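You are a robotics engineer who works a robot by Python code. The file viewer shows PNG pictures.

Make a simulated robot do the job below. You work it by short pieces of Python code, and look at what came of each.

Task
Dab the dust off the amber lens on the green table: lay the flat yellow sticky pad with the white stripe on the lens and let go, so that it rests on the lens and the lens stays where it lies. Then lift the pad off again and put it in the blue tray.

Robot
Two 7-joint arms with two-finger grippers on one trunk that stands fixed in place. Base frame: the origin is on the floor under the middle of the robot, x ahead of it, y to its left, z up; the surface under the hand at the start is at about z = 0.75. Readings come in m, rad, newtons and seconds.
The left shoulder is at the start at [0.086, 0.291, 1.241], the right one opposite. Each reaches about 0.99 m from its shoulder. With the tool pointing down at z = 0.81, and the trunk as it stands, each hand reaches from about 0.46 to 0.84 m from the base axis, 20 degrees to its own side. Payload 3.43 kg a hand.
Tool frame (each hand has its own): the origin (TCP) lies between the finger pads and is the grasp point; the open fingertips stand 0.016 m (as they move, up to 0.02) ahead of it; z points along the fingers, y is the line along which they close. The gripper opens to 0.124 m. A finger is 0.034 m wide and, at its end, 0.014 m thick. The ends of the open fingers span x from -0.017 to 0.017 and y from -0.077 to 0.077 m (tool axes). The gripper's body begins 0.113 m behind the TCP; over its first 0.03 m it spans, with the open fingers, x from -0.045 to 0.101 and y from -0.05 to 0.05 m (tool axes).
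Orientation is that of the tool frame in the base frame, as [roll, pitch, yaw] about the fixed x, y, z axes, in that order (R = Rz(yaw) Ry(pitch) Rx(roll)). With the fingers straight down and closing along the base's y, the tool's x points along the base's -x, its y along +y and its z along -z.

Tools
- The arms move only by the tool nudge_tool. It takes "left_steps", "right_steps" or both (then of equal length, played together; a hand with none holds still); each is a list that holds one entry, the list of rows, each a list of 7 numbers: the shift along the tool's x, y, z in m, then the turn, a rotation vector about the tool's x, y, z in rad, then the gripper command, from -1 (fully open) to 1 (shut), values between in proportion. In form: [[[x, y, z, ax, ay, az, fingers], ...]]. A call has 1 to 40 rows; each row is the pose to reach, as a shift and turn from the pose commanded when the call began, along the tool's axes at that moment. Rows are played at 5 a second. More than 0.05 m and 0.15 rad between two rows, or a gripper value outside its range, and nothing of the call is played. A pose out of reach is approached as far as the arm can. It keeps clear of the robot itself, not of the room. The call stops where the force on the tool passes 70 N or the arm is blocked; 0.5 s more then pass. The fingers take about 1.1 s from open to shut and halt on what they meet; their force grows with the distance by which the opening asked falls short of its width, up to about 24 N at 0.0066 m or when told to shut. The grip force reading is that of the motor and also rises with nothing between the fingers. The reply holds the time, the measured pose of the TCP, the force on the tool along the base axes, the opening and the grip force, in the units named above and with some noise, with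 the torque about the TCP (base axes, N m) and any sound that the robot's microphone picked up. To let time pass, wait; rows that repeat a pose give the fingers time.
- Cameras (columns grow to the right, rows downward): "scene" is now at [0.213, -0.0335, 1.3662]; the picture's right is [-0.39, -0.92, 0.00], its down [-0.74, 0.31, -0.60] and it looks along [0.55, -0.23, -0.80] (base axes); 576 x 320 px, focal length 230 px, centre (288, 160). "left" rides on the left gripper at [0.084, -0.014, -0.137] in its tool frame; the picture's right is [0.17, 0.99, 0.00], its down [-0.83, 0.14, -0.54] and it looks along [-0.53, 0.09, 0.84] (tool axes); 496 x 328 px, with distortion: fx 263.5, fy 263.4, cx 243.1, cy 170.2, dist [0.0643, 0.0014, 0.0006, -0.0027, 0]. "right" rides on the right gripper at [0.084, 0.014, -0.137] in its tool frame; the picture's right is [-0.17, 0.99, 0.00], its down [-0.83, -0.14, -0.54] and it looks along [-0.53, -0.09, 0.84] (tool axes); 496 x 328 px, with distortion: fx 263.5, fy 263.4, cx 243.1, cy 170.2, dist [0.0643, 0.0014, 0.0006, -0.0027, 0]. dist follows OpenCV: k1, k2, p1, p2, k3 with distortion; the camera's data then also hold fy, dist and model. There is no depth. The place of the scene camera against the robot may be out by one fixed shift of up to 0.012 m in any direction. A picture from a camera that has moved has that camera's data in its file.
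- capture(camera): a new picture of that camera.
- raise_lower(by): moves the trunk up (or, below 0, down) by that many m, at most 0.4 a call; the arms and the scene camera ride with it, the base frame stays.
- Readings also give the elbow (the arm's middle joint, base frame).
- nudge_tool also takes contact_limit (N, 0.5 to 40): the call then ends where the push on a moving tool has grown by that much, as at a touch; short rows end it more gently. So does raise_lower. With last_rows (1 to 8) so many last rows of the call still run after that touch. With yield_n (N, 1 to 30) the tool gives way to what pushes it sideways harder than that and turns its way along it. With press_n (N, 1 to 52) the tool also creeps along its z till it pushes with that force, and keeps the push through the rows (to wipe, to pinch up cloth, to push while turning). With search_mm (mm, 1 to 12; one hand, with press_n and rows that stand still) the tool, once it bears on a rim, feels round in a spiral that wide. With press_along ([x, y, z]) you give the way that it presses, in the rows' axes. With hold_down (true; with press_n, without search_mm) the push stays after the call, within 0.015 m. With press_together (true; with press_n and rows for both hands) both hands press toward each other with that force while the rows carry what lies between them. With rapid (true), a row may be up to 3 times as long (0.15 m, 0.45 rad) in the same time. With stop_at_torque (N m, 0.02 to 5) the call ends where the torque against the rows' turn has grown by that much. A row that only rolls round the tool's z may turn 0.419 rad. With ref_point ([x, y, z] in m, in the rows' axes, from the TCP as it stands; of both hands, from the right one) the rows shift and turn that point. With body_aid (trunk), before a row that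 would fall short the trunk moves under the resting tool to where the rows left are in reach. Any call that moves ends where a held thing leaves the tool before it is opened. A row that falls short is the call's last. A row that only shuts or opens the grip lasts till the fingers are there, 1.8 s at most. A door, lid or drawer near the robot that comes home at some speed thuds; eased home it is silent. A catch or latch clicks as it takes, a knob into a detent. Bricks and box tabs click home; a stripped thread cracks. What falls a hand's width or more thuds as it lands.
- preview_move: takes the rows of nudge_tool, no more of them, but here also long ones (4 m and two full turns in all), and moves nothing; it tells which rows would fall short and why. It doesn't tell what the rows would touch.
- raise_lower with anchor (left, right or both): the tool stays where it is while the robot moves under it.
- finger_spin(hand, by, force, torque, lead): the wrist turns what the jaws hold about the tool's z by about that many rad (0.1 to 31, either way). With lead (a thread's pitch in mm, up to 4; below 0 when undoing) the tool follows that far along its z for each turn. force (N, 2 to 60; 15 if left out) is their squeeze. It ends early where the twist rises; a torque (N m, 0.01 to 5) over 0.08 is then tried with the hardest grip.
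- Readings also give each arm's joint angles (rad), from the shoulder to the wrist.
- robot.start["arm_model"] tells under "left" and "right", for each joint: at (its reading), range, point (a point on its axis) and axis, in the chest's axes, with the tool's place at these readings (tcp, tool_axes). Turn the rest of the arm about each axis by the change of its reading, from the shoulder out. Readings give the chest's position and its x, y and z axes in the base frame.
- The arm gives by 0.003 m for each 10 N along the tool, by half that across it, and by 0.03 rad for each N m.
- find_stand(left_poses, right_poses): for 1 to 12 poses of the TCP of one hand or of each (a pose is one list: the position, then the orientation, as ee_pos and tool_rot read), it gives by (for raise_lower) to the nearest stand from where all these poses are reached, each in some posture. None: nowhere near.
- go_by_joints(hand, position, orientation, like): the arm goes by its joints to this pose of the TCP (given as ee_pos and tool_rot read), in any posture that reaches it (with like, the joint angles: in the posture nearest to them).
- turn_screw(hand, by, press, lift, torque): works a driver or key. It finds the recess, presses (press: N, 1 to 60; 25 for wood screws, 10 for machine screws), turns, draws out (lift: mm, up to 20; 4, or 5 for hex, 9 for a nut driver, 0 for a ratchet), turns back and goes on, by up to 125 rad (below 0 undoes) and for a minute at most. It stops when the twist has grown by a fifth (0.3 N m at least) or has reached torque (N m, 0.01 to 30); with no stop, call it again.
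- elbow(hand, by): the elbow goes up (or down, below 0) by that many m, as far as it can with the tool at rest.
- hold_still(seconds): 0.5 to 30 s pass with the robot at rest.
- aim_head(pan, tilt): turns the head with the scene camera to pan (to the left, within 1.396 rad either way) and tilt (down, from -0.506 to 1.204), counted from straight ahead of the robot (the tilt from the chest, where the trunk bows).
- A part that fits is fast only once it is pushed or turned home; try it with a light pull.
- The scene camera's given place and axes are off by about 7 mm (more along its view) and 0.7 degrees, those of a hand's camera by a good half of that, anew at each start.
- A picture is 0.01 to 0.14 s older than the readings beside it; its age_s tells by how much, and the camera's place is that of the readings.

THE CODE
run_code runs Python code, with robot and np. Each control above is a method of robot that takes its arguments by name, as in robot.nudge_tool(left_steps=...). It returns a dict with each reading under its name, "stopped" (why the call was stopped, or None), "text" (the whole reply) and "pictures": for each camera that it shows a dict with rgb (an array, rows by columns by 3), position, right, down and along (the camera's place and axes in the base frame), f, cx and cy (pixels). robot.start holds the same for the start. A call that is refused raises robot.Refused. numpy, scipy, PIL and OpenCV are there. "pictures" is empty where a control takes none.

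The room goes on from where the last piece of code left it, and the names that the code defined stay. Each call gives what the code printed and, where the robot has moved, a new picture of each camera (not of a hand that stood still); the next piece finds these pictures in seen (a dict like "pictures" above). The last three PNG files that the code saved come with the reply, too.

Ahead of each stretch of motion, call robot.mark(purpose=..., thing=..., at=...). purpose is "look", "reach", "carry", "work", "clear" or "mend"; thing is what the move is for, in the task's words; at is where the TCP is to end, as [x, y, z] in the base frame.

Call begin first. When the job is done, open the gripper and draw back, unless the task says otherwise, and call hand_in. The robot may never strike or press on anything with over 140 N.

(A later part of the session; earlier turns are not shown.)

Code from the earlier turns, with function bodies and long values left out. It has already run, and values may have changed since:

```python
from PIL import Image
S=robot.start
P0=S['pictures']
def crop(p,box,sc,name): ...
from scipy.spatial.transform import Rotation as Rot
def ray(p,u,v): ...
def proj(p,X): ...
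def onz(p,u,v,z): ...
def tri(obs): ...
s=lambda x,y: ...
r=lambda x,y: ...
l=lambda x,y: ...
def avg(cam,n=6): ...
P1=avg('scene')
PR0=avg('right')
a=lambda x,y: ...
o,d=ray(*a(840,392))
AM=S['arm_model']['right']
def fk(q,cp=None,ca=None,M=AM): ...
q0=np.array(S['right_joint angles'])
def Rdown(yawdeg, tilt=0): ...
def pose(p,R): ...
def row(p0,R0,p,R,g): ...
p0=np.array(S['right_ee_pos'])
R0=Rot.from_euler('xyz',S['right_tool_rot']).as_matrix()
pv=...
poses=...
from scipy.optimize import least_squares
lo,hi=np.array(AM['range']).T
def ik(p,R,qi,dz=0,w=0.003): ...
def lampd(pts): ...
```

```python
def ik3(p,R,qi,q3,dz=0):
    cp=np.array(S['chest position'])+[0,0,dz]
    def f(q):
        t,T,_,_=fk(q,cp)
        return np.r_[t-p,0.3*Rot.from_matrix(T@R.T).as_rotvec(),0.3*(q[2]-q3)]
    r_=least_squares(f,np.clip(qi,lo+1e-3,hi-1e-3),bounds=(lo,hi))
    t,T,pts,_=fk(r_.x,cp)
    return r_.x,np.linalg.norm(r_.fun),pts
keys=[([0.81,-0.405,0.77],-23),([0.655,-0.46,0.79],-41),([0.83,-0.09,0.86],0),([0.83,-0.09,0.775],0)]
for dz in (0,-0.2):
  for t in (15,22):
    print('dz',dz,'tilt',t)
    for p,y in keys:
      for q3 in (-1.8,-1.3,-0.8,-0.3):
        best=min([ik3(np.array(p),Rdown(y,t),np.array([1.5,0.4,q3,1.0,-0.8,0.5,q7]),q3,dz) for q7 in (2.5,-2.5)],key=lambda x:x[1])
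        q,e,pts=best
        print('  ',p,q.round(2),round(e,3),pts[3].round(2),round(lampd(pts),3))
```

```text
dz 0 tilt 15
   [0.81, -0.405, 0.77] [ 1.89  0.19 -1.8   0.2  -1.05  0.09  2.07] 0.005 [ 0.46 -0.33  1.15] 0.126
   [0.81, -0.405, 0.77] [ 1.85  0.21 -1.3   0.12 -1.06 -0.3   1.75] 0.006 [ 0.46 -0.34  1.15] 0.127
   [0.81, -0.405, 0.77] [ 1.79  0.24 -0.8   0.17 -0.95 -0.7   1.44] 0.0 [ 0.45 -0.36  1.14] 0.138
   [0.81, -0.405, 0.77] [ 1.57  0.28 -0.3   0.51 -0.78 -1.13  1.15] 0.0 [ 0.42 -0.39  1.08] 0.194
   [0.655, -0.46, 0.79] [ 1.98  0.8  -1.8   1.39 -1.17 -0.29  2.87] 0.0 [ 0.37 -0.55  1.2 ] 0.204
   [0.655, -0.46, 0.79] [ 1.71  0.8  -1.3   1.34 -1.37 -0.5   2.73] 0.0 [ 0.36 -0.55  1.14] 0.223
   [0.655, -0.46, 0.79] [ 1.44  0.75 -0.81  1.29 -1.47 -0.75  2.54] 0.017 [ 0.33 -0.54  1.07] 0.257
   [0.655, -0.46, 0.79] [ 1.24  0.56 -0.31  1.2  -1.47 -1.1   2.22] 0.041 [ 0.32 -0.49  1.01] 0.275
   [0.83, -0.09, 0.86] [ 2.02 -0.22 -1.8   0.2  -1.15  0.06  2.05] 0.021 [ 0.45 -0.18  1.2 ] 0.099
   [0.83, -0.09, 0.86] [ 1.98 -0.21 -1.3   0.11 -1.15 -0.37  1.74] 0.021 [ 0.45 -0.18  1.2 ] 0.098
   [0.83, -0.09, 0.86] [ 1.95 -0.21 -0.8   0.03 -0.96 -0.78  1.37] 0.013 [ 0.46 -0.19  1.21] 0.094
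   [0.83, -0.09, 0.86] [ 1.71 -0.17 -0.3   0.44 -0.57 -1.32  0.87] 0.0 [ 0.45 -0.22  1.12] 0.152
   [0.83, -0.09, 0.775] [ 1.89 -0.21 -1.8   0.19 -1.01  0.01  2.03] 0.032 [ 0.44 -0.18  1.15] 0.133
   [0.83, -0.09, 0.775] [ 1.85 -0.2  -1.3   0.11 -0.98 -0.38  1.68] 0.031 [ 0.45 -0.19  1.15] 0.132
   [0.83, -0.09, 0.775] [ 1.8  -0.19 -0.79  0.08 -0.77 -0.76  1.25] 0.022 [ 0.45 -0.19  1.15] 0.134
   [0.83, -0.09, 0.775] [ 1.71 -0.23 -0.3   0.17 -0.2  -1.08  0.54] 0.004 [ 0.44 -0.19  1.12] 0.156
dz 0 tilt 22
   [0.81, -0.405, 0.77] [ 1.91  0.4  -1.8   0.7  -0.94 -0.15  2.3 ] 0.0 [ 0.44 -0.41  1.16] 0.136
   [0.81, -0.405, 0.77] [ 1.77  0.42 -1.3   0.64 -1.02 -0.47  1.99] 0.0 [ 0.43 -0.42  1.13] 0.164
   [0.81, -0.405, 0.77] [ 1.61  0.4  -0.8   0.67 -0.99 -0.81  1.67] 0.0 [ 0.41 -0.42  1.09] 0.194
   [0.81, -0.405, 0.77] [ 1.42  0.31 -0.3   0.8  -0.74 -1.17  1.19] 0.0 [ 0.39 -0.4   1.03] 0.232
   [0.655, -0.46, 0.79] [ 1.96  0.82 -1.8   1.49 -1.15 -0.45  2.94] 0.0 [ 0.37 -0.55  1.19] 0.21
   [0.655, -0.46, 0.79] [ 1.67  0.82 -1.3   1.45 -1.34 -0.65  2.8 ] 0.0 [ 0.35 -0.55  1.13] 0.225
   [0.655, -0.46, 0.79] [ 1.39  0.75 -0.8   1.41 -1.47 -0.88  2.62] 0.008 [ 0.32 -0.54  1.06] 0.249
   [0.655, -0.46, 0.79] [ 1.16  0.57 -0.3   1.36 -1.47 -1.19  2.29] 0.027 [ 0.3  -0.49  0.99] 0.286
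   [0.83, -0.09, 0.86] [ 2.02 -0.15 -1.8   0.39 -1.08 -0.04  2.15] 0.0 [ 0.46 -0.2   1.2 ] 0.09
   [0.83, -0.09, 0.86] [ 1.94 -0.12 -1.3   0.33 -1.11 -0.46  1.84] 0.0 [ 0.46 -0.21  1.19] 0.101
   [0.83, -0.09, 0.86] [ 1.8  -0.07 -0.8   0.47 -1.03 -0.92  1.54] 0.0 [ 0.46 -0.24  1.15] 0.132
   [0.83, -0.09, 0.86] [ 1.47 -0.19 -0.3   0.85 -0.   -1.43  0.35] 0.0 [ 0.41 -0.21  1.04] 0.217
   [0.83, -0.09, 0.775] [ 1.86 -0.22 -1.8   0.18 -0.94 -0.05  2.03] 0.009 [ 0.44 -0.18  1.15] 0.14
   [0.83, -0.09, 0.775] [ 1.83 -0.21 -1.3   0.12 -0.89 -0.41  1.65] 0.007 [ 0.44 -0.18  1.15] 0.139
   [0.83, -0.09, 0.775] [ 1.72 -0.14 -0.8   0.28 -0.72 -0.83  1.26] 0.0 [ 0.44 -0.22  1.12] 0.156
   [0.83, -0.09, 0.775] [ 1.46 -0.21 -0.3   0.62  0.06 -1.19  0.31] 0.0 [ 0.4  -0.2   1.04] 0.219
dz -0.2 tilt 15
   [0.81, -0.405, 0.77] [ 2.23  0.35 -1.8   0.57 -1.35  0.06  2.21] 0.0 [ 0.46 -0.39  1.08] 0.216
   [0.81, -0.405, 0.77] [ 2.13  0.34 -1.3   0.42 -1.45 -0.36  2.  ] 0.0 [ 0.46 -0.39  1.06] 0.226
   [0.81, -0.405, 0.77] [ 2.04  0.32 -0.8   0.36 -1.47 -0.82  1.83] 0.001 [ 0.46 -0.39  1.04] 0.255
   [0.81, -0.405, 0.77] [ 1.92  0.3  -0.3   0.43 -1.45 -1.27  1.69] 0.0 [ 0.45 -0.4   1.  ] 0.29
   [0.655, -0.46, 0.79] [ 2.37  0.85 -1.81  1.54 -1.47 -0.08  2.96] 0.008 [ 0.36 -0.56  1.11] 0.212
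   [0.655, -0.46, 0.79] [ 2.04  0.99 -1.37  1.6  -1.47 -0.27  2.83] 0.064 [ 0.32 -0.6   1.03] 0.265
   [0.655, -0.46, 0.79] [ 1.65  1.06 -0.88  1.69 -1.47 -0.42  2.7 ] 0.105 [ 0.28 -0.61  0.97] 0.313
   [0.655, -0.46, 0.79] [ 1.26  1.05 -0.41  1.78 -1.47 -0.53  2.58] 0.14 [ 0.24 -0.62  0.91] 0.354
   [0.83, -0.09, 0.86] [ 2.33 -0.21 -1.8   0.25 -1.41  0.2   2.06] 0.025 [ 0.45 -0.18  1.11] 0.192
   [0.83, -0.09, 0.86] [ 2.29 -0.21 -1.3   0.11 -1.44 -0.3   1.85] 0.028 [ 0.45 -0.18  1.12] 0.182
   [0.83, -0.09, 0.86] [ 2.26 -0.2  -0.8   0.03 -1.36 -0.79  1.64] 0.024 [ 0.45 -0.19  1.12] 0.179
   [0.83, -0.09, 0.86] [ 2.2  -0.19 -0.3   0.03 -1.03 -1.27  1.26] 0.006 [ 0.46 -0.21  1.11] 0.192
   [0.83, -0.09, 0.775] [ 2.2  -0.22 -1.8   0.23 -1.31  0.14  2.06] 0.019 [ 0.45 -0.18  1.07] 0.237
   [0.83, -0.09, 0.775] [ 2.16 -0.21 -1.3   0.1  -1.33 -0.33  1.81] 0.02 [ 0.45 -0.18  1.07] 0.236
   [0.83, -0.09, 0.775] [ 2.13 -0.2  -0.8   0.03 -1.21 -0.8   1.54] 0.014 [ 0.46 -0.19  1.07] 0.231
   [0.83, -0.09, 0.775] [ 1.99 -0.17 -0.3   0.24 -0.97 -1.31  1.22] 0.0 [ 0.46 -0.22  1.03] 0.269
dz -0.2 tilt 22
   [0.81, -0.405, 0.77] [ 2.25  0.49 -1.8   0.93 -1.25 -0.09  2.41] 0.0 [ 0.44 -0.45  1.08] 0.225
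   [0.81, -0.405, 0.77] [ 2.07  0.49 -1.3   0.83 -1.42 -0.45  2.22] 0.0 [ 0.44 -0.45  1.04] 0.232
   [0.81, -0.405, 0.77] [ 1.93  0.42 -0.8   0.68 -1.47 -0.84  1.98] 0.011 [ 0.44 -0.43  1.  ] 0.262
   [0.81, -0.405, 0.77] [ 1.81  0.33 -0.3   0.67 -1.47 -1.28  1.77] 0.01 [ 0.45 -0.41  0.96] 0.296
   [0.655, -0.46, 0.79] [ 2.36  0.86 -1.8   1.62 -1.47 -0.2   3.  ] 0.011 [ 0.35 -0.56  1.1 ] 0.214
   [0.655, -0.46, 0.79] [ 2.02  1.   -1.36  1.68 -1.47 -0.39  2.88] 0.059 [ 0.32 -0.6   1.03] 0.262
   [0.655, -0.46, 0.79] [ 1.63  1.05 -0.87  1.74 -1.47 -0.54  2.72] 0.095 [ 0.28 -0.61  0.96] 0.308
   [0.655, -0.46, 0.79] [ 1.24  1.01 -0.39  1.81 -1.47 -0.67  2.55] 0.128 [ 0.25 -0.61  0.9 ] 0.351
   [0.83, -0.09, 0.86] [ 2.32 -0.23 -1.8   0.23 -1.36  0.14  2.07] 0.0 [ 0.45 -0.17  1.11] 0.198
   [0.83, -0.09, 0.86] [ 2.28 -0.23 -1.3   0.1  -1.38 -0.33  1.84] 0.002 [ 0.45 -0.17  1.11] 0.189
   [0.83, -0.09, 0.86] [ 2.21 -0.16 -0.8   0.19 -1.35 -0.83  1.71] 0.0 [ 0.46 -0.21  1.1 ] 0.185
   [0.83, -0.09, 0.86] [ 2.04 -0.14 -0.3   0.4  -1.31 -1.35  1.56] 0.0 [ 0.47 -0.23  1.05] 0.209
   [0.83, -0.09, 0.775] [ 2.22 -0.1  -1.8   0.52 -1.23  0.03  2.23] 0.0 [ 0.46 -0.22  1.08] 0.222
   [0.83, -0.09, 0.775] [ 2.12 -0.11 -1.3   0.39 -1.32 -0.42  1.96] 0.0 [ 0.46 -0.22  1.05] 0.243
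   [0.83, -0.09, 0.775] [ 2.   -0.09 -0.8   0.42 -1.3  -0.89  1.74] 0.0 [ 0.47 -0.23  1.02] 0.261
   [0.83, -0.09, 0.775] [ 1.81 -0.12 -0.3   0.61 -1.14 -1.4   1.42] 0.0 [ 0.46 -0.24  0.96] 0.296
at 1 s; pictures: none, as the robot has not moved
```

```python
print('start clearance',lampd(fk(q0)[2]))
for tgt,y,t in [([0.67,-0.46,0.98],-23,20)]:
  for q3 in (-2.2,-1.9,-1.6):
    q,e,pts=ik3(np.array(tgt),Rdown(y,t),np.array([2.2,0.7,q3,1.5,-1.2,0,2.6]),q3)
    print(tgt,q.round(2),round(e,4),pts[3].round(2),round(lampd(pts),3))
    if q3==-1.9:
      qA=q
      for u in np.linspace(0,1,11):
        tp,T,pts,_=fk(q0+(q-q0)*u)
        print('   ',round(u,1),tp.round(3),T[:,2].round(2),pts[3].round(2),round(lampd(pts),3))
for dz in (-0.1,):
  for t in (25,):
    for p,y in keys:
      for q3 in (-2.1,-1.8,-1.5):
        q,e,pts=ik3(np.array(p),Rdown(y,t),np.array([2,0.4,q3,1.0,-0.8,0.,2.5]),q3,dz)
        print('  ',p,q.round(2),round(e,3),pts[3].round(2),round(lampd(pts),3))
# sheet stack corner heights
print(tri([(P0['scene'],399,141),(P0['right'],133,121)]),tri([(P0['scene'],300,175),(P0['right'],358,92),(P0['left'],136,102)]))
```

```text
start clearance 0.0624174490736644
[0.67, -0.46, 0.98] [ 2.59  0.84 -2.2   1.65 -1.14 -0.03  2.74] 0.0 [ 0.34 -0.56  1.35] 0.094
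[0.67, -0.46, 0.98] [ 2.41  0.89 -1.9   1.62 -1.31 -0.13  2.68] 0.0 [ 0.34 -0.57  1.31] 0.1
    0.0 [ 0.479 -0.395  1.067] [-0.  0. -1.] [ 0.25 -0.55  1.48] 0.062
    0.1 [ 0.483 -0.488  1.086] [ 0.12  0.01 -0.99] [ 0.18 -0.59  1.47] 0.155
    0.2 [ 0.47  -0.557  1.079] [ 0.21  0.04 -0.98] [ 0.12 -0.63  1.43] 0.227
    0.3 [ 0.459 -0.596  1.048] [ 0.27  0.09 -0.96] [ 0.09 -0.65  1.37] 0.281
    0.4 [ 0.46  -0.603  1.002] [ 0.3   0.16 -0.94] [ 0.08 -0.67  1.31] 0.313
    0.5 [ 0.478 -0.581  0.956] [ 0.3   0.23 -0.93] [ 0.1  -0.68  1.26] 0.318
    0.6 [ 0.509 -0.542  0.921] [ 0.28  0.27 -0.92] [ 0.14 -0.67  1.22] 0.303
    0.7 [ 0.547 -0.498  0.904] [ 0.25  0.27 -0.93] [ 0.2  -0.66  1.21] 0.27
    0.8 [ 0.587 -0.463  0.906] [ 0.23  0.2  -0.95] [ 0.26 -0.64  1.22] 0.218
    0.9 [ 0.628 -0.448  0.929] [ 0.25  0.06 -0.97] [ 0.31 -0.61  1.25] 0.157
    1.0 [ 0.67 -0.46  0.98] [ 0.31 -0.13 -0.94] [ 0.34 -0.57  1.31] 0.1
[0.67, -0.46, 0.98] [ 2.22  0.91 -1.6   1.58 -1.46 -0.24  2.62] 0.0 [ 0.34 -0.58  1.27] 0.106
   [0.81, -0.405, 0.77] [ 2.2   0.48 -2.1   1.03 -0.95 -0.06  2.59] 0.0 [ 0.44 -0.44  1.16] 0.17
   [0.81, -0.405, 0.77] [ 2.08  0.52 -1.8   0.98 -1.07 -0.22  2.43] 0.0 [ 0.43 -0.46  1.12] 0.197
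   [0.81, -0.405, 0.77] [ 1.96  0.53 -1.5   0.94 -1.16 -0.4   2.28] 0.0 [ 0.43 -0.46  1.09] 0.22
   [0.655, -0.46, 0.79] [ 2.33  0.84 -2.09  1.63 -1.14 -0.28  3.  ] 0.024 [ 0.36 -0.56  1.19] 0.217
   [0.655, -0.46, 0.79] [ 2.15  0.87 -1.8   1.62 -1.31 -0.4   3.  ] 0.012 [ 0.36 -0.56  1.15] 0.218
   [0.655, -0.46, 0.79] [ 1.97  0.87 -1.5   1.62 -1.47 -0.53  3.  ] 0.003 [ 0.35 -0.57  1.1 ] 0.219
   [0.83, -0.09, 0.86] [ 2.3  -0.05 -2.1   0.81 -1.02  0.16  2.54] 0.0 [ 0.46 -0.25  1.2 ] 0.097
   [0.83, -0.09, 0.86] [ 2.2  -0.02 -1.8   0.71 -1.17 -0.07  2.34] 0.0 [ 0.47 -0.25  1.17] 0.124
   [0.83, -0.09, 0.86] [ 2.12 -0.02 -1.5   0.64 -1.26 -0.31  2.16] 0.0 [ 0.47 -0.25  1.15] 0.148
   [0.83, -0.09, 0.775] [ 2.15 -0.07 -2.1   0.72 -0.94  0.07  2.49] 0.0 [ 0.47 -0.24  1.14] 0.154
   [0.83, -0.09, 0.775] [ 2.06 -0.04 -1.8   0.64 -1.06 -0.14  2.28] 0.0 [ 0.47 -0.24  1.12] 0.174
   [0.83, -0.09, 0.775] [ 1.98 -0.03 -1.5   0.59 -1.12 -0.37  2.08] 0.0 [ 0.47 -0.25  1.09] 0.191
(array([ 0.5475, -0.5967,  0.7671]), [0.0044, 0.0044]) (array([ 0.5502, -0.2201,  0.7779]), [0.0041, 0.0022, 0.0049])
at 1 s; pictures: none, as the robot has not moved
```

```python
tgt=np.array([0.68,-0.44,0.95]);Rt=Rdown(-23,20)
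qA,e,pts=ik3(tgt,Rt,qA,-1.85)
path=[fk(q0+(qA-q0)*u) for u in np.linspace(0,1,21)]
print(qA.round(2),e,min(p[0][2] for p in path),[round(lampd(p[2]),2) for p in path])
robot.mark(purpose="reach",thing="yellow sticky pad",at=[0.81,-0.405,0.775])
try:
    R2=robot.go_by_joints(hand='right',position=tgt.tolist(),orientation=pose(tgt,Rt)[3:],like=qA.tolist())
    print(R2['text'])
    PR2=avg('right');crop(PR2,(0,0,496,328),2,'a.png')
except robot.Refused as ex: print('refused',ex)
```

```text
[ 2.31  0.85 -1.85  1.58 -1.29 -0.18  2.69] 2.4814859321646166e-08 0.8803462770379944 [np.float64(0.06), np.float64(0.11), np.float64(0.16), np.float64(0.19), np.float64(0.23), np.float64(0.26), np.float64(0.28), np.float64(0.3), np.float64(0.31), np.float64(0.32), np.float64(0.32), np.float64(0.32), np.float64(0.31), np.float64(0.29), np.float64(0.27), np.float64(0.25), np.float64(0.22), np.float64(0.19), np.float64(0.16), np.float64(0.12), np.float64(0.09)]
time_s: 8.6
left_ee_pos: [0.4319, -0.0347, 1.1454]
left_tool_rot: [3.14, 0.001, -3.141]
left_contact_force: [0.2, 0.2, -0.5]
left_torque: [0.01, 0.03, 0.01]
left_grip_width: 0.1239
left_finger_force: 0.1
left_joint angles: [2.724, -0.021, -1.567, 1.719, -1.457, 0.606, -2.937]
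left_elbow: [0.3991, 0.2482, 1.4677]
right_ee_pos: [0.68, -0.4404, 0.9501]
right_tool_rot: [3.139, 0.349, 2.734]
right_contact_force: [-0.3, 0.1, -0.4]
right_torque: [-0.02, 0.01, -0.04]
right_grip_width: 0.1243
right_finger_force: 0.0
right_joint angles: [2.246, 0.864, -1.742, 1.573, -1.346, -0.223, 2.672]
right_elbow: [0.3593, -0.5642, 1.2738]
trunk travel left (down, up): [-0.397, 0.194]
chest position: [0.0678, -0.0002, 1.2532]
chest axes: [[0.8582, 0.0, -0.5133], [0.0, 1.0, 0.0], [0.5133, 0.0, 0.8582]]
head pan, tilt: [-0.4, 0.55]
at 9 s; pictures: scene, right, a.png
```

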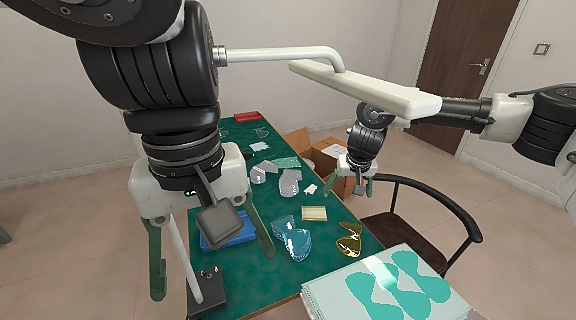

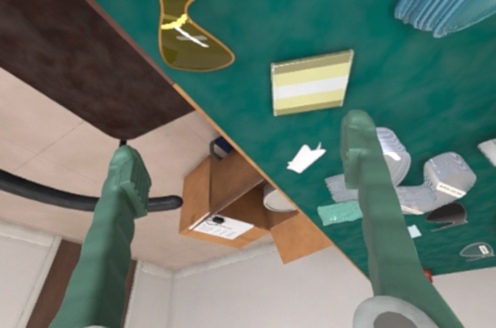

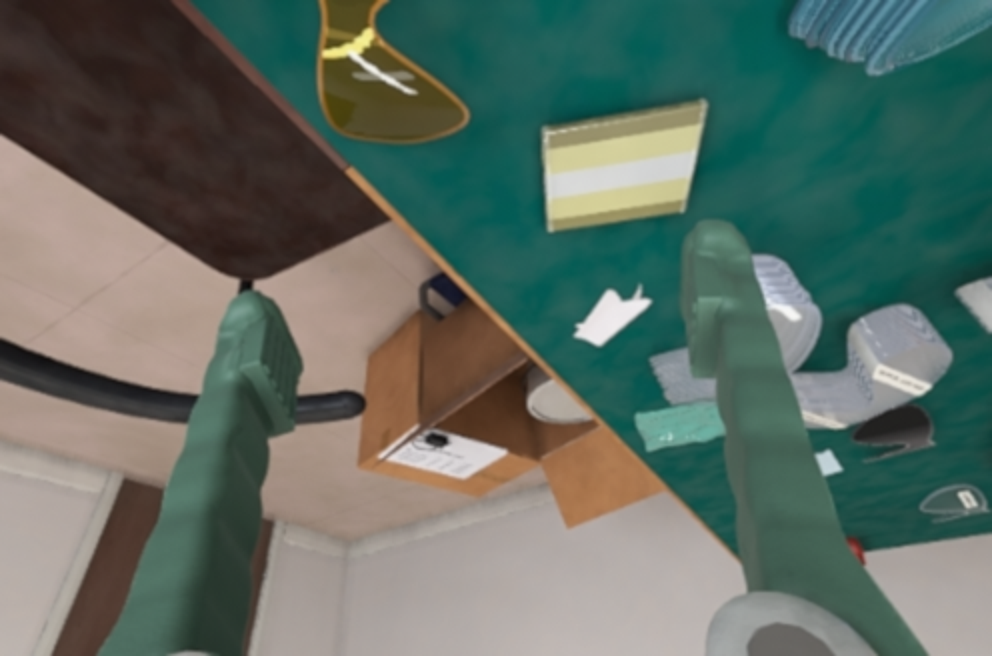

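```python
crop(PR2,(255,35,370,130),9,'a.png')
R3=robot.raise_lower(by=-0.10)
print(R3['text'])
PR3=avg('right');PS3=avg('scene');PL3=avg('left')
crop(PR3,(0,0,496,328),2,'b.png')
crop(PL3,(0,0,496,328),2,'c.png')
```

```text
time_s: 10.4
left_ee_pos: [0.4317, -0.0334, 1.0478]
left_tool_rot: [-3.14, 0.002, -3.141]
left_contact_force: [-0.3, 0.0, -0.3]
left_torque: [-0.04, -0.06, -0.02]
left_grip_width: 0.1239
left_finger_force: 0.0
left_joint angles: [2.793, -0.016, -1.529, 1.775, -1.463, 0.59, -2.876]
left_elbow: [0.4209, 0.252, 1.3645]
right_ee_pos: [0.6801, -0.4401, 0.8506]
right_tool_rot: [-3.139, 0.346, 2.744]
right_contact_force: [0.6, -0.7, 0.2]
right_torque: [0.02, 0.01, -0.01]
right_grip_width: 0.1243
right_finger_force: 0.0
right_joint angles: [2.185, 0.899, -1.513, 1.616, -1.466, -0.314, 2.662]
right_elbow: [0.368, -0.5711, 1.1474]
trunk travel left (down, up): [-0.297, 0.294]
chest position: [0.0868, -0.0007, 1.159]
chest axes: [[0.812, 0.0, -0.5836], [0.0, 1.0, 0.0], [0.5836, 0.0, 0.812]]
head pan, tilt: [-0.4, 0.55]
at 10 s; pictures: scene, right, left, a.png, b.png, c.png
```

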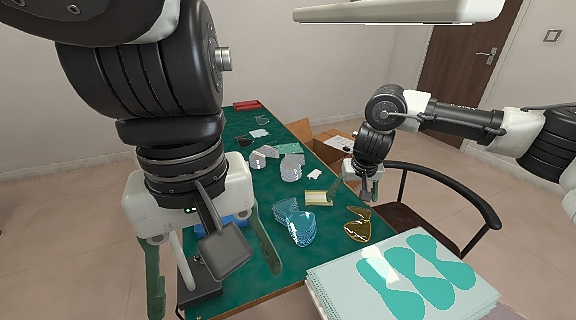

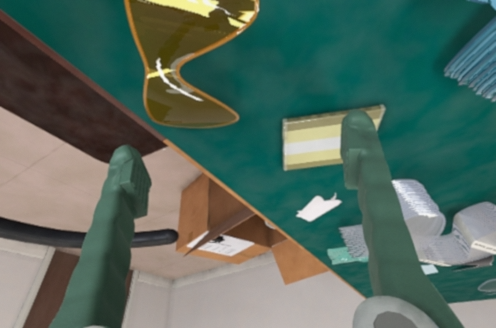

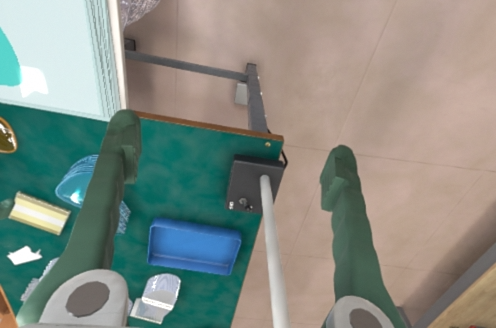

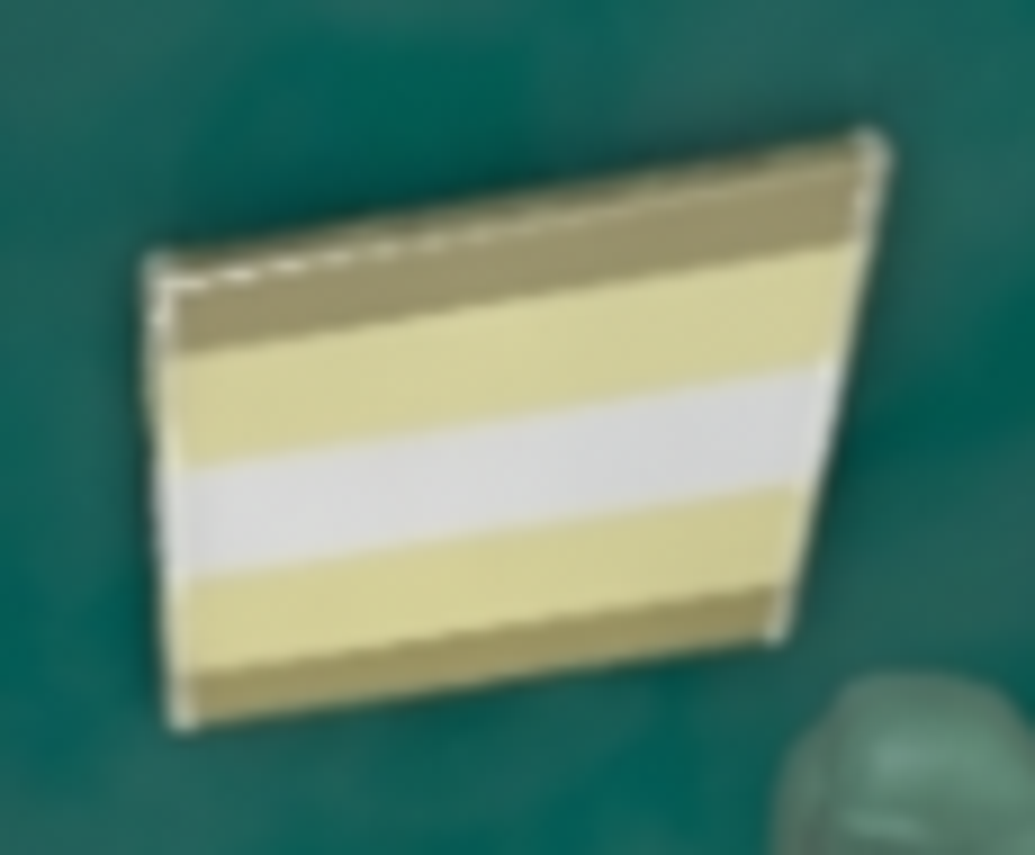

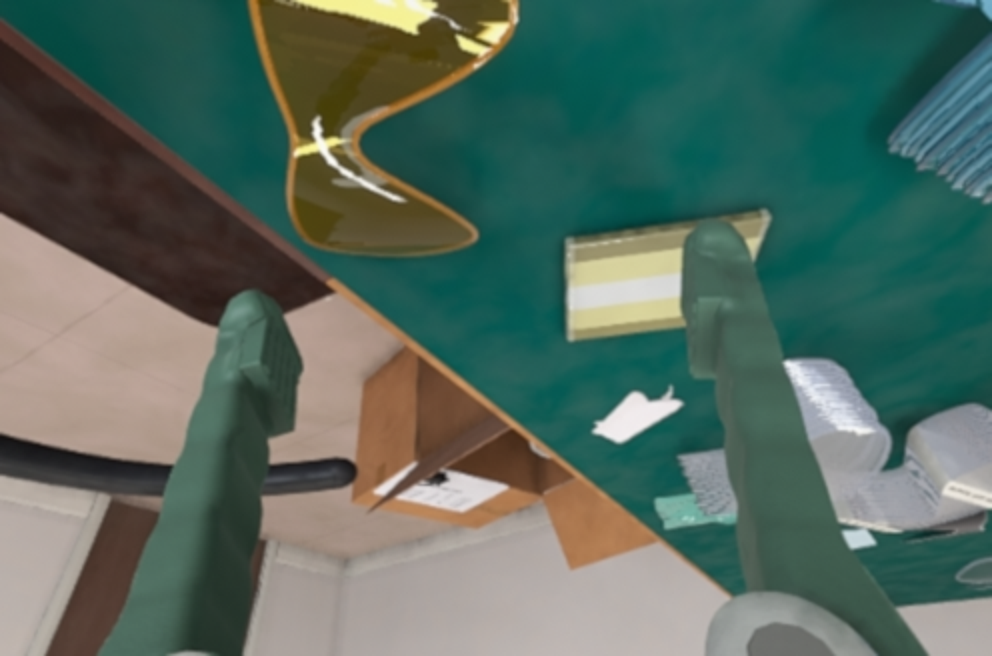

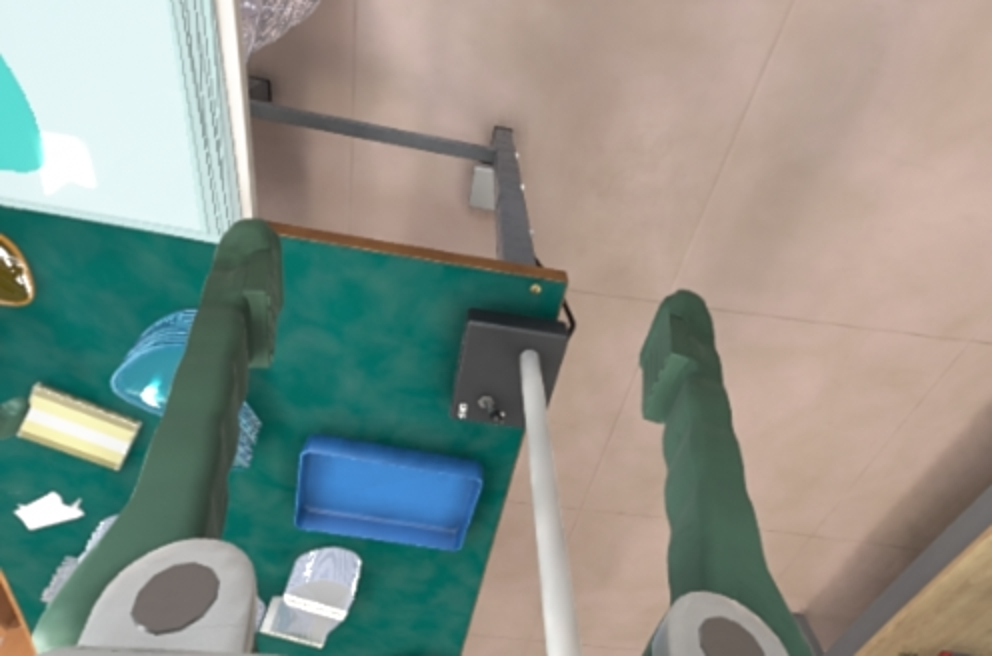

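```python
crop(PR3,(270,90,400,180),8,'a.png')
crop(PR3,(110,0,270,140),7,'b.png')
crop(PR2,(145,0,245,90),10,'c.png')
r0=lambda x,y:(PR0,180+x/8-.5,110+y/8-.5)
r2=lambda x,y:(PR2,255+x/9-.5,35+y/9-.5)
r3=lambda x,y:(PR3,x/2-.5,y/2-.5)
print(tri([r0(530,690),r2(145,285),r3(566,243)]))
print(tri([r0(874,760),r2(892,155),r3(771,216)]))
print(tri([r0(458,905),r2(170,735),r3(568,342)]))
print(tri([r0(782,968),r2(785,642)]))
print('paper',tri([r(398,838),(PR2,598/2-.5,347/2-.5),r3(620,445)]))
print('paper2',tri([r(505,777),(PR2,652/2-.5,301/2-.5),r3(683,403)]))
print('table edge joint',tri([r(147,433),(PR2,352/2-.5,167/2-.5),r3(333,279)]))
```

```text
(array([ 0.7599, -0.4336,  0.7412]), [0.0016, 0.0007, 0.0015])
(array([ 0.7887, -0.3422,  0.7563]), [0.002, 0.0013, 0.001])
(array([ 0.8292, -0.4659,  0.7491]), [0.0019, 0.0008, 0.0018])
(array([ 0.8603, -0.3756,  0.758 ]), [0.001, 0.001])
paper (array([ 0.978 , -0.4876,  0.7551]), [0.0007, 0.0009, 0.0011])
paper2 (array([ 0.9443, -0.4252,  0.7534]), [0.0019, 0.0009, 0.001])
table edge joint (array([ 0.7114, -0.5507,  0.7413]), [0.0015, 0.0017, 0.0003])
at 10 s; pictures: a.png, b.png, c.png
```

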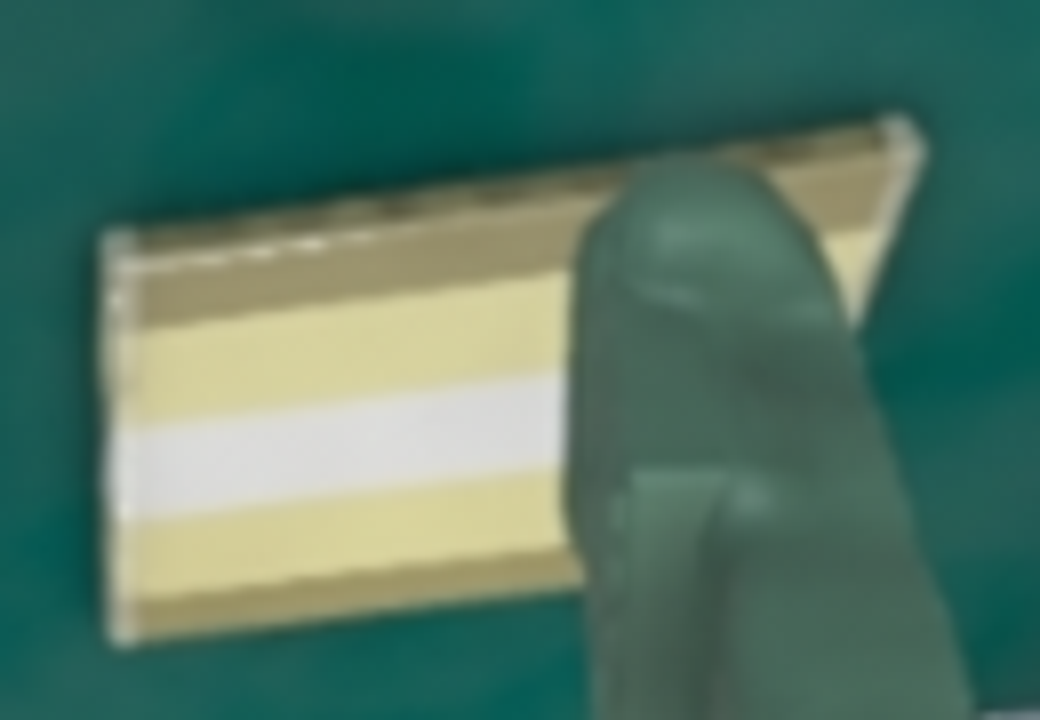

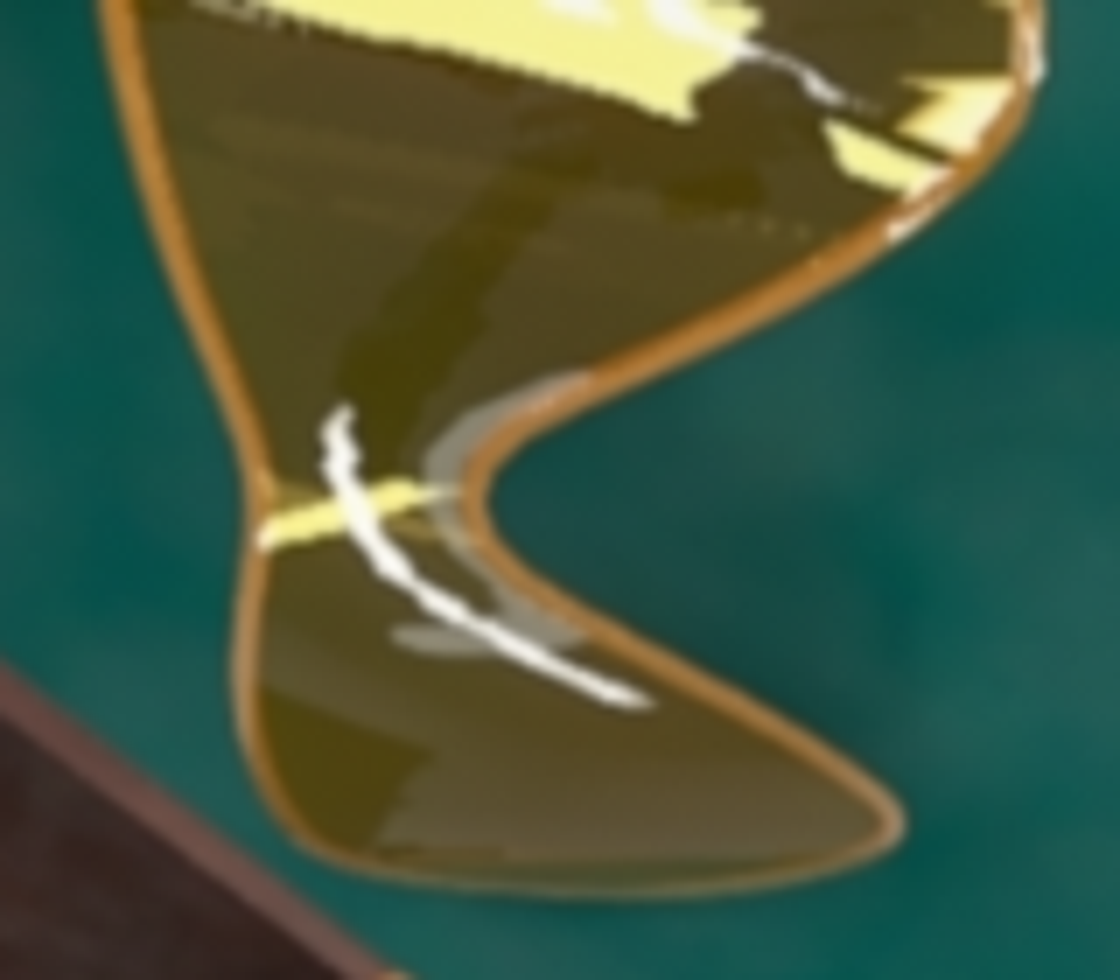

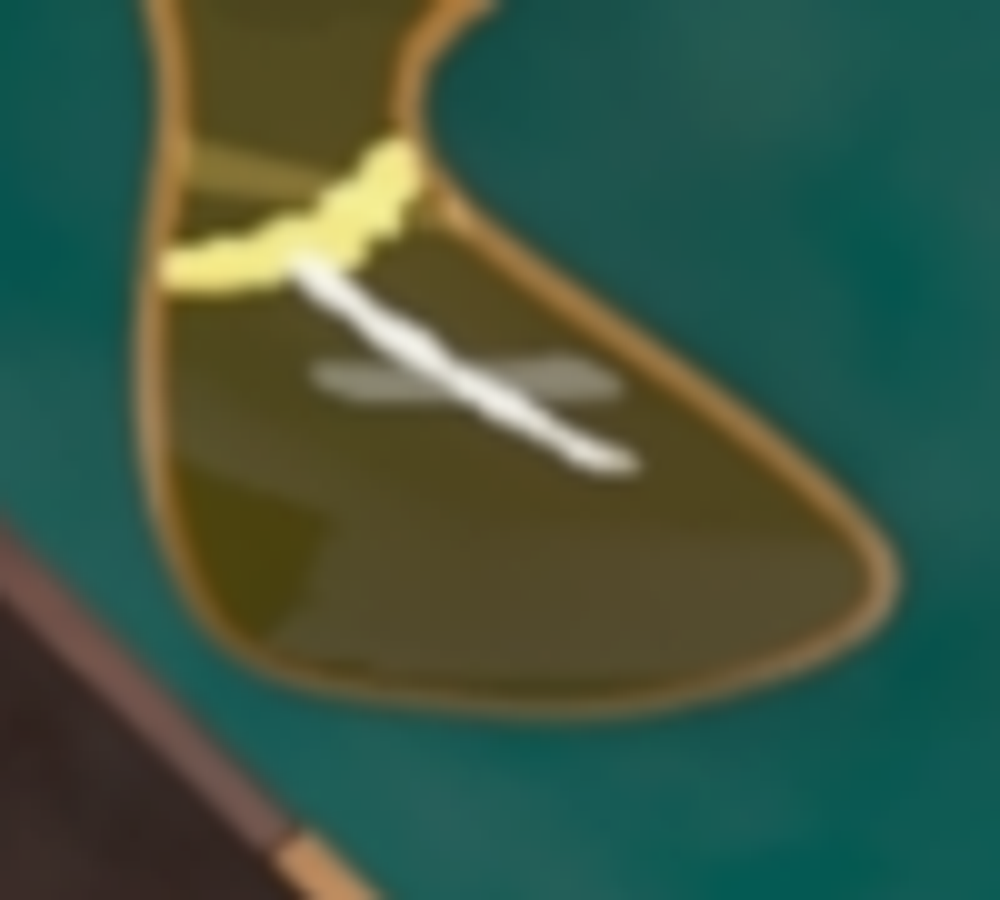

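```python
r3=lambda x,y:(PR3,270+x/8-.5,90+y/8-.5)
obs=[((-1,-1,1),r0(530,692)),((-1,1,1),r0(873,762)),((1,-1,1),r0(459,905)),((1,1,1),r0(781,967)),
((-1,-1,1),r2(145,288)),((-1,1,1),r2(891,155)),((1,-1,1),r2(171,733)),((1,1,1),r2(785,641)),((-1,-1,0),r2(147,258)),((-1,1,0),r2(878,128)),
((-1,-1,1),r3(104,272)),((-1,-1,0),r3(105,234)),((-1,1,1),r3(927,148)),((-1,1,0),r3(908,114)),((1,-1,1),r3(110,648))]
def padpt(x,c):
    cx,cy,z,yaw,W,L,T=x[:7]
    return np.array([cx,cy,z])+Rot.from_euler('z',yaw).apply([c[0]*W/2,c[1]*L/2,c[2]*T])
def corr(p,e):
    q=dict(p);C=np.stack([p['right'],p['down'],p['along']],1)
    q['position']=p['position']+C@e[:3];C=C@Rot.from_rotvec(e[3:6]).as_matrix()
    q['right'],q['down'],q['along']=C.T;return q
def f(x):
    e=x[7:]
    return np.r_[np.concatenate([(proj(corr(o[0],e),padpt(x,c))[0]-o[1:])/0.5 for c,o in obs]),e[:3]/0.003,e[3:]/0.006]
rs=least_squares(f,np.r_[0.81,-0.405,0.75,-0.4,0.082,0.097,0.006,np.zeros(6)],x_scale=0.01)
print(rs.x.round(4),np.degrees(rs.x[3]),rs.fun.round(1))
def cur(Rr): return np.array(Rr['right_ee_pos']),Rot.from_euler('xyz',Rr['right_tool_rot']).as_matrix()
pc,Rc=cur(R3)
for t in (15,18,20):
    W=[([0.805,-0.404,0.805],-23),([0.815,-0.407,0.77],-23),([0.80,-0.41,0.83],-23),([0.65,-0.48,0.83],-30),([0.65,-0.48,0.795],-30),([0.68,-0.45,0.87],-27),([0.75,-0.3,0.89],-18),([0.83,-0.085,0.85],-3),([0.83,-0.085,0.775],-3)]
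    print(t,robot.preview_move(right_steps=[[row(pc,Rc,p,Rdown(y,t),-1) for p,y in W]])['text'])
```

```text
[ 8.116e-01 -4.013e-01  7.500e-01 -4.204e-01  8.030e-02  9.840e-02
  6.300e-03 -1.100e-03  1.700e-03  1.000e-04 -4.300e-03  9.700e-03
  2.900e-03] -24.084659707955407 [ 0.4  0.5  0.2  0.3  0.1  0.1  0.  -0.4  0.6 -0.8  0.5 -0.1  0.3  0.3
  0.6 -0.2 -1.1  0.1  0.1  0.3  0.9 -0.9 -1.3  0.1 -0.3  0.4 -0.6  0.5
  0.3  0.3 -0.4  0.6  0.  -0.7  1.6  0.5]
15 right hand would fall short: row 8 (row 8: the arm would meet the robot's body; short by 0.035 m and 0.035 rad; another posture of the arm reaches the last pose; with body_aid the robot looks for a place from which the rows are in reach)
18 right hand would fall short: row 8 (row 8: the arm would meet the robot's body; short by 0.012 m and 0.017 rad; another posture of the arm reaches the last pose; with body_aid the robot looks for a place from which the rows are in reach)
20 every row is in reach
at 10 s; pictures: scene
```

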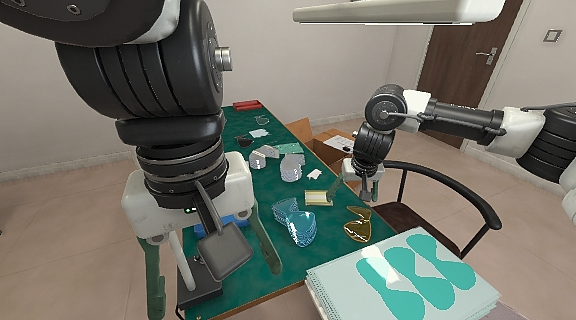

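```python
from scipy.spatial.transform import Slerp
from scipy.interpolate import CubicSpline,PchipInterpolator
last=R3
def mkrows(W,g,step=0.025,g0=None,base=None,n=None):
    pc,Rc=cur(last) if base is None else base
    ps=np.array([pc]+[w[0] for w in W],float);Rs=Rot.from_matrix([Rc]+[w[1] for w in W])
    d=np.linalg.norm(np.diff(ps,axis=0),axis=1)
    da=np.array([(Rs[i].inv()*Rs[i+1]).magnitude() for i in range(len(W))])
    u=np.r_[0,np.cumsum(np.maximum(d,da*0.25)+1e-6)]
    if n is None:n=int(min(40,max(2,np.ceil(1.3*u[-1]/step))))
    tt=np.arange(1,n+1)/n;uu=(0.5*tt+0.5*(3*tt**2-2*tt**3))*u[-1];uu[-1]=u[-1]
    P=PchipInterpolator(u,ps)(uu);RR=Slerp(u,Rs)(uu).as_matrix()
    gs=np.full(n,g) if g0 is None else g0+(g-g0)*tt
    return [row(pc,Rc,P[i],RR[i],gs[i]) for i in range(n)]
def rep(o):
    print('stopped:',o['stopped']);print('\n'.join(x for x in o['text'].split('\n') if not x.startswith(('left_','trunk','chest axes','head'))))
def move(W,g,step=0.025,g0=None,n=None,**kw):
    global last
    last=robot.nudge_tool(right_steps=[mkrows(W,g,step,g0,n=n)],**kw);rep(last);return last
Rg=Rdown(-24,20)
robot.mark(purpose="reach",thing="yellow sticky pad",at=[0.816,-0.403,0.772])
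R4=move([([0.78,-0.411,0.825],Rg),([0.814,-0.402,0.795],Rg)],-1)
PR4=avg('right');PS4=avg('scene');PL4=avg('left')
crop(PR4,(90,60,400,240),4,'a.png')
crop(PL4,(0,150,120,270),8,'b.png')
```

```text
stopped: None
time_s: 12.5
right_ee_pos: [0.8135, -0.4008, 0.795]
right_tool_rot: [3.136, 0.351, 2.714]
right_contact_force: [-0.2, 0.4, 0.2]
right_torque: [0.01, -0.02, 0.0]
right_grip_width: 0.1243
right_finger_force: 0.0
right_joint angles: [2.203, 0.504, -1.784, 0.941, -1.176, -0.138, 2.442]
right_elbow: [0.4563, -0.4513, 1.1434]
right joints allow a turn about the tool's z of: [0.698, -5.76]
chest position: [0.0871, -0.0007, 1.1588]
at 12 s; pictures: scene, right, a.png, b.png
```

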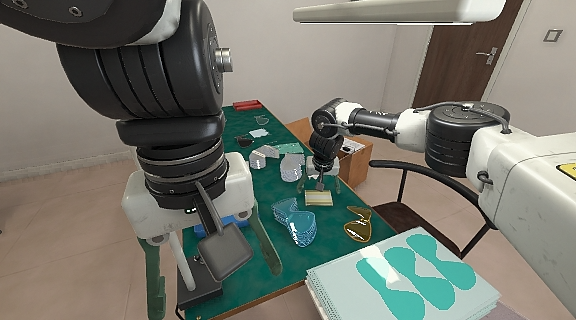

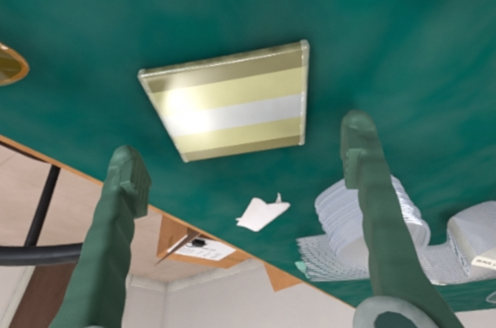

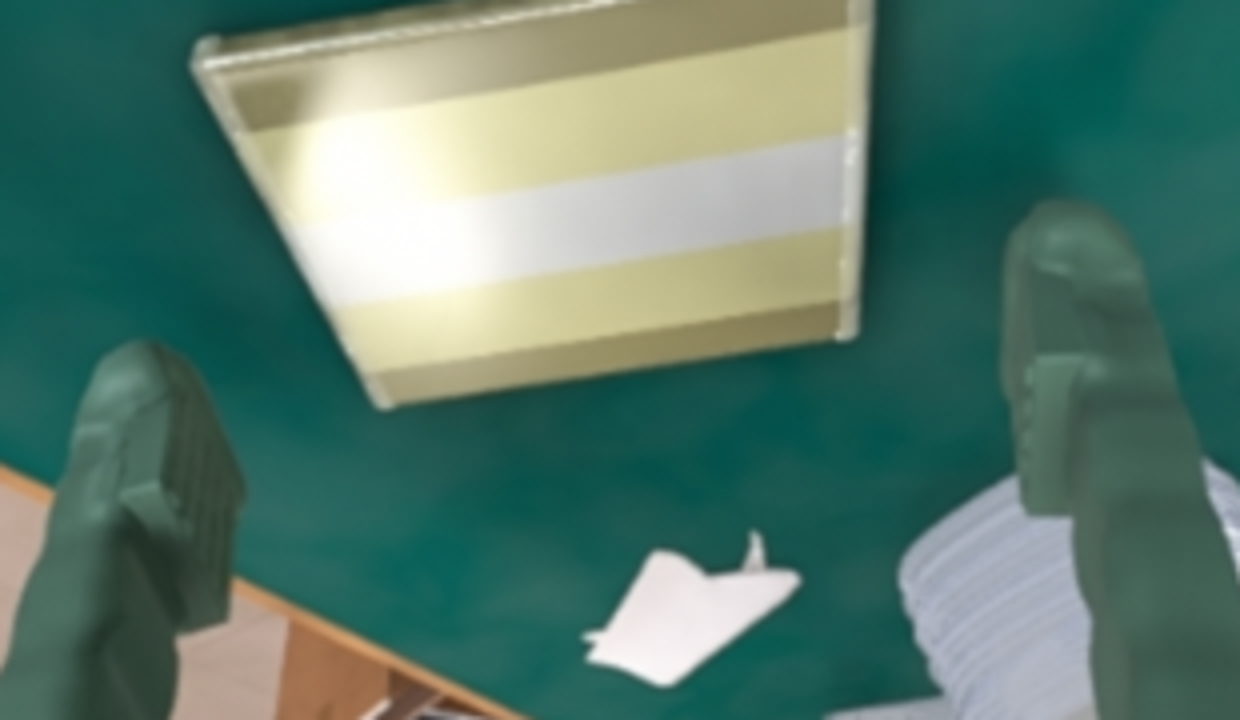

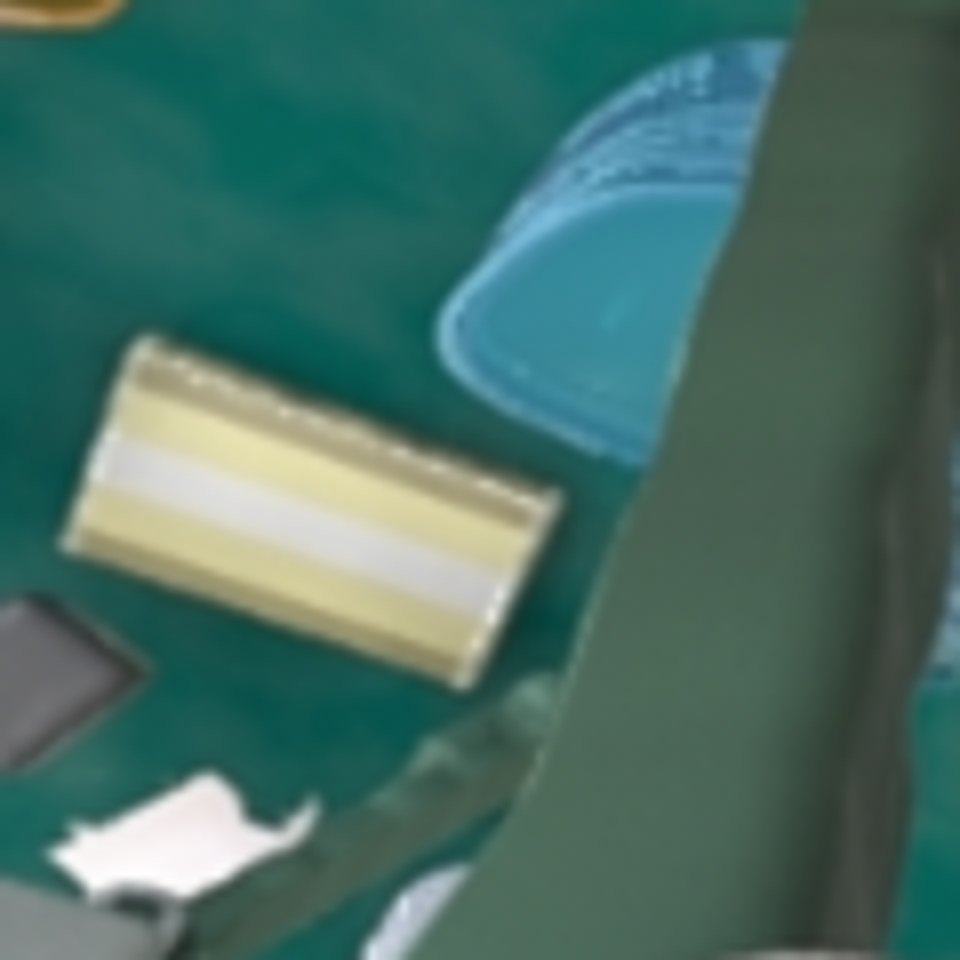

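```python
from PIL import ImageDraw
def overlay(p,box,sc,name,lines=(),pts=()):
    im=Image.fromarray(p['rgb']).crop(box);im=im.resize((im.width*sc,im.height*sc),Image.BICUBIC);d=ImageDraw.Draw(im)
    T=lambda X:[tuple(q) for q in (proj(p,np.array(X,float))+.5-box[:2])*sc]
    for L in lines:d.line(T(L),fill=(255,0,0),width=1)
    for X in pts:
        u,v=T([X])[0];d.ellipse([u-3,v-3,u+3,v+3],outline=(255,0,255))
    im.save(name)
x=rs.x
box=lambda x:[[padpt(x,(a,b,c)) for a,b in[(-1,-1),(-1,1),(1,1),(1,-1),(-1,-1)]] for c in (0,1)]
pc,Rc=cur(R4)
overlay(corr(PR4,x[7:]),(95,25,395,225),5,'a.png',box(x),[pc+Rc@[a,b,0.016] for a in(-.017,0,.017) for b in(-.062,.062)]+[pc])
```

```text
at 12 s; pictures: a.png
```

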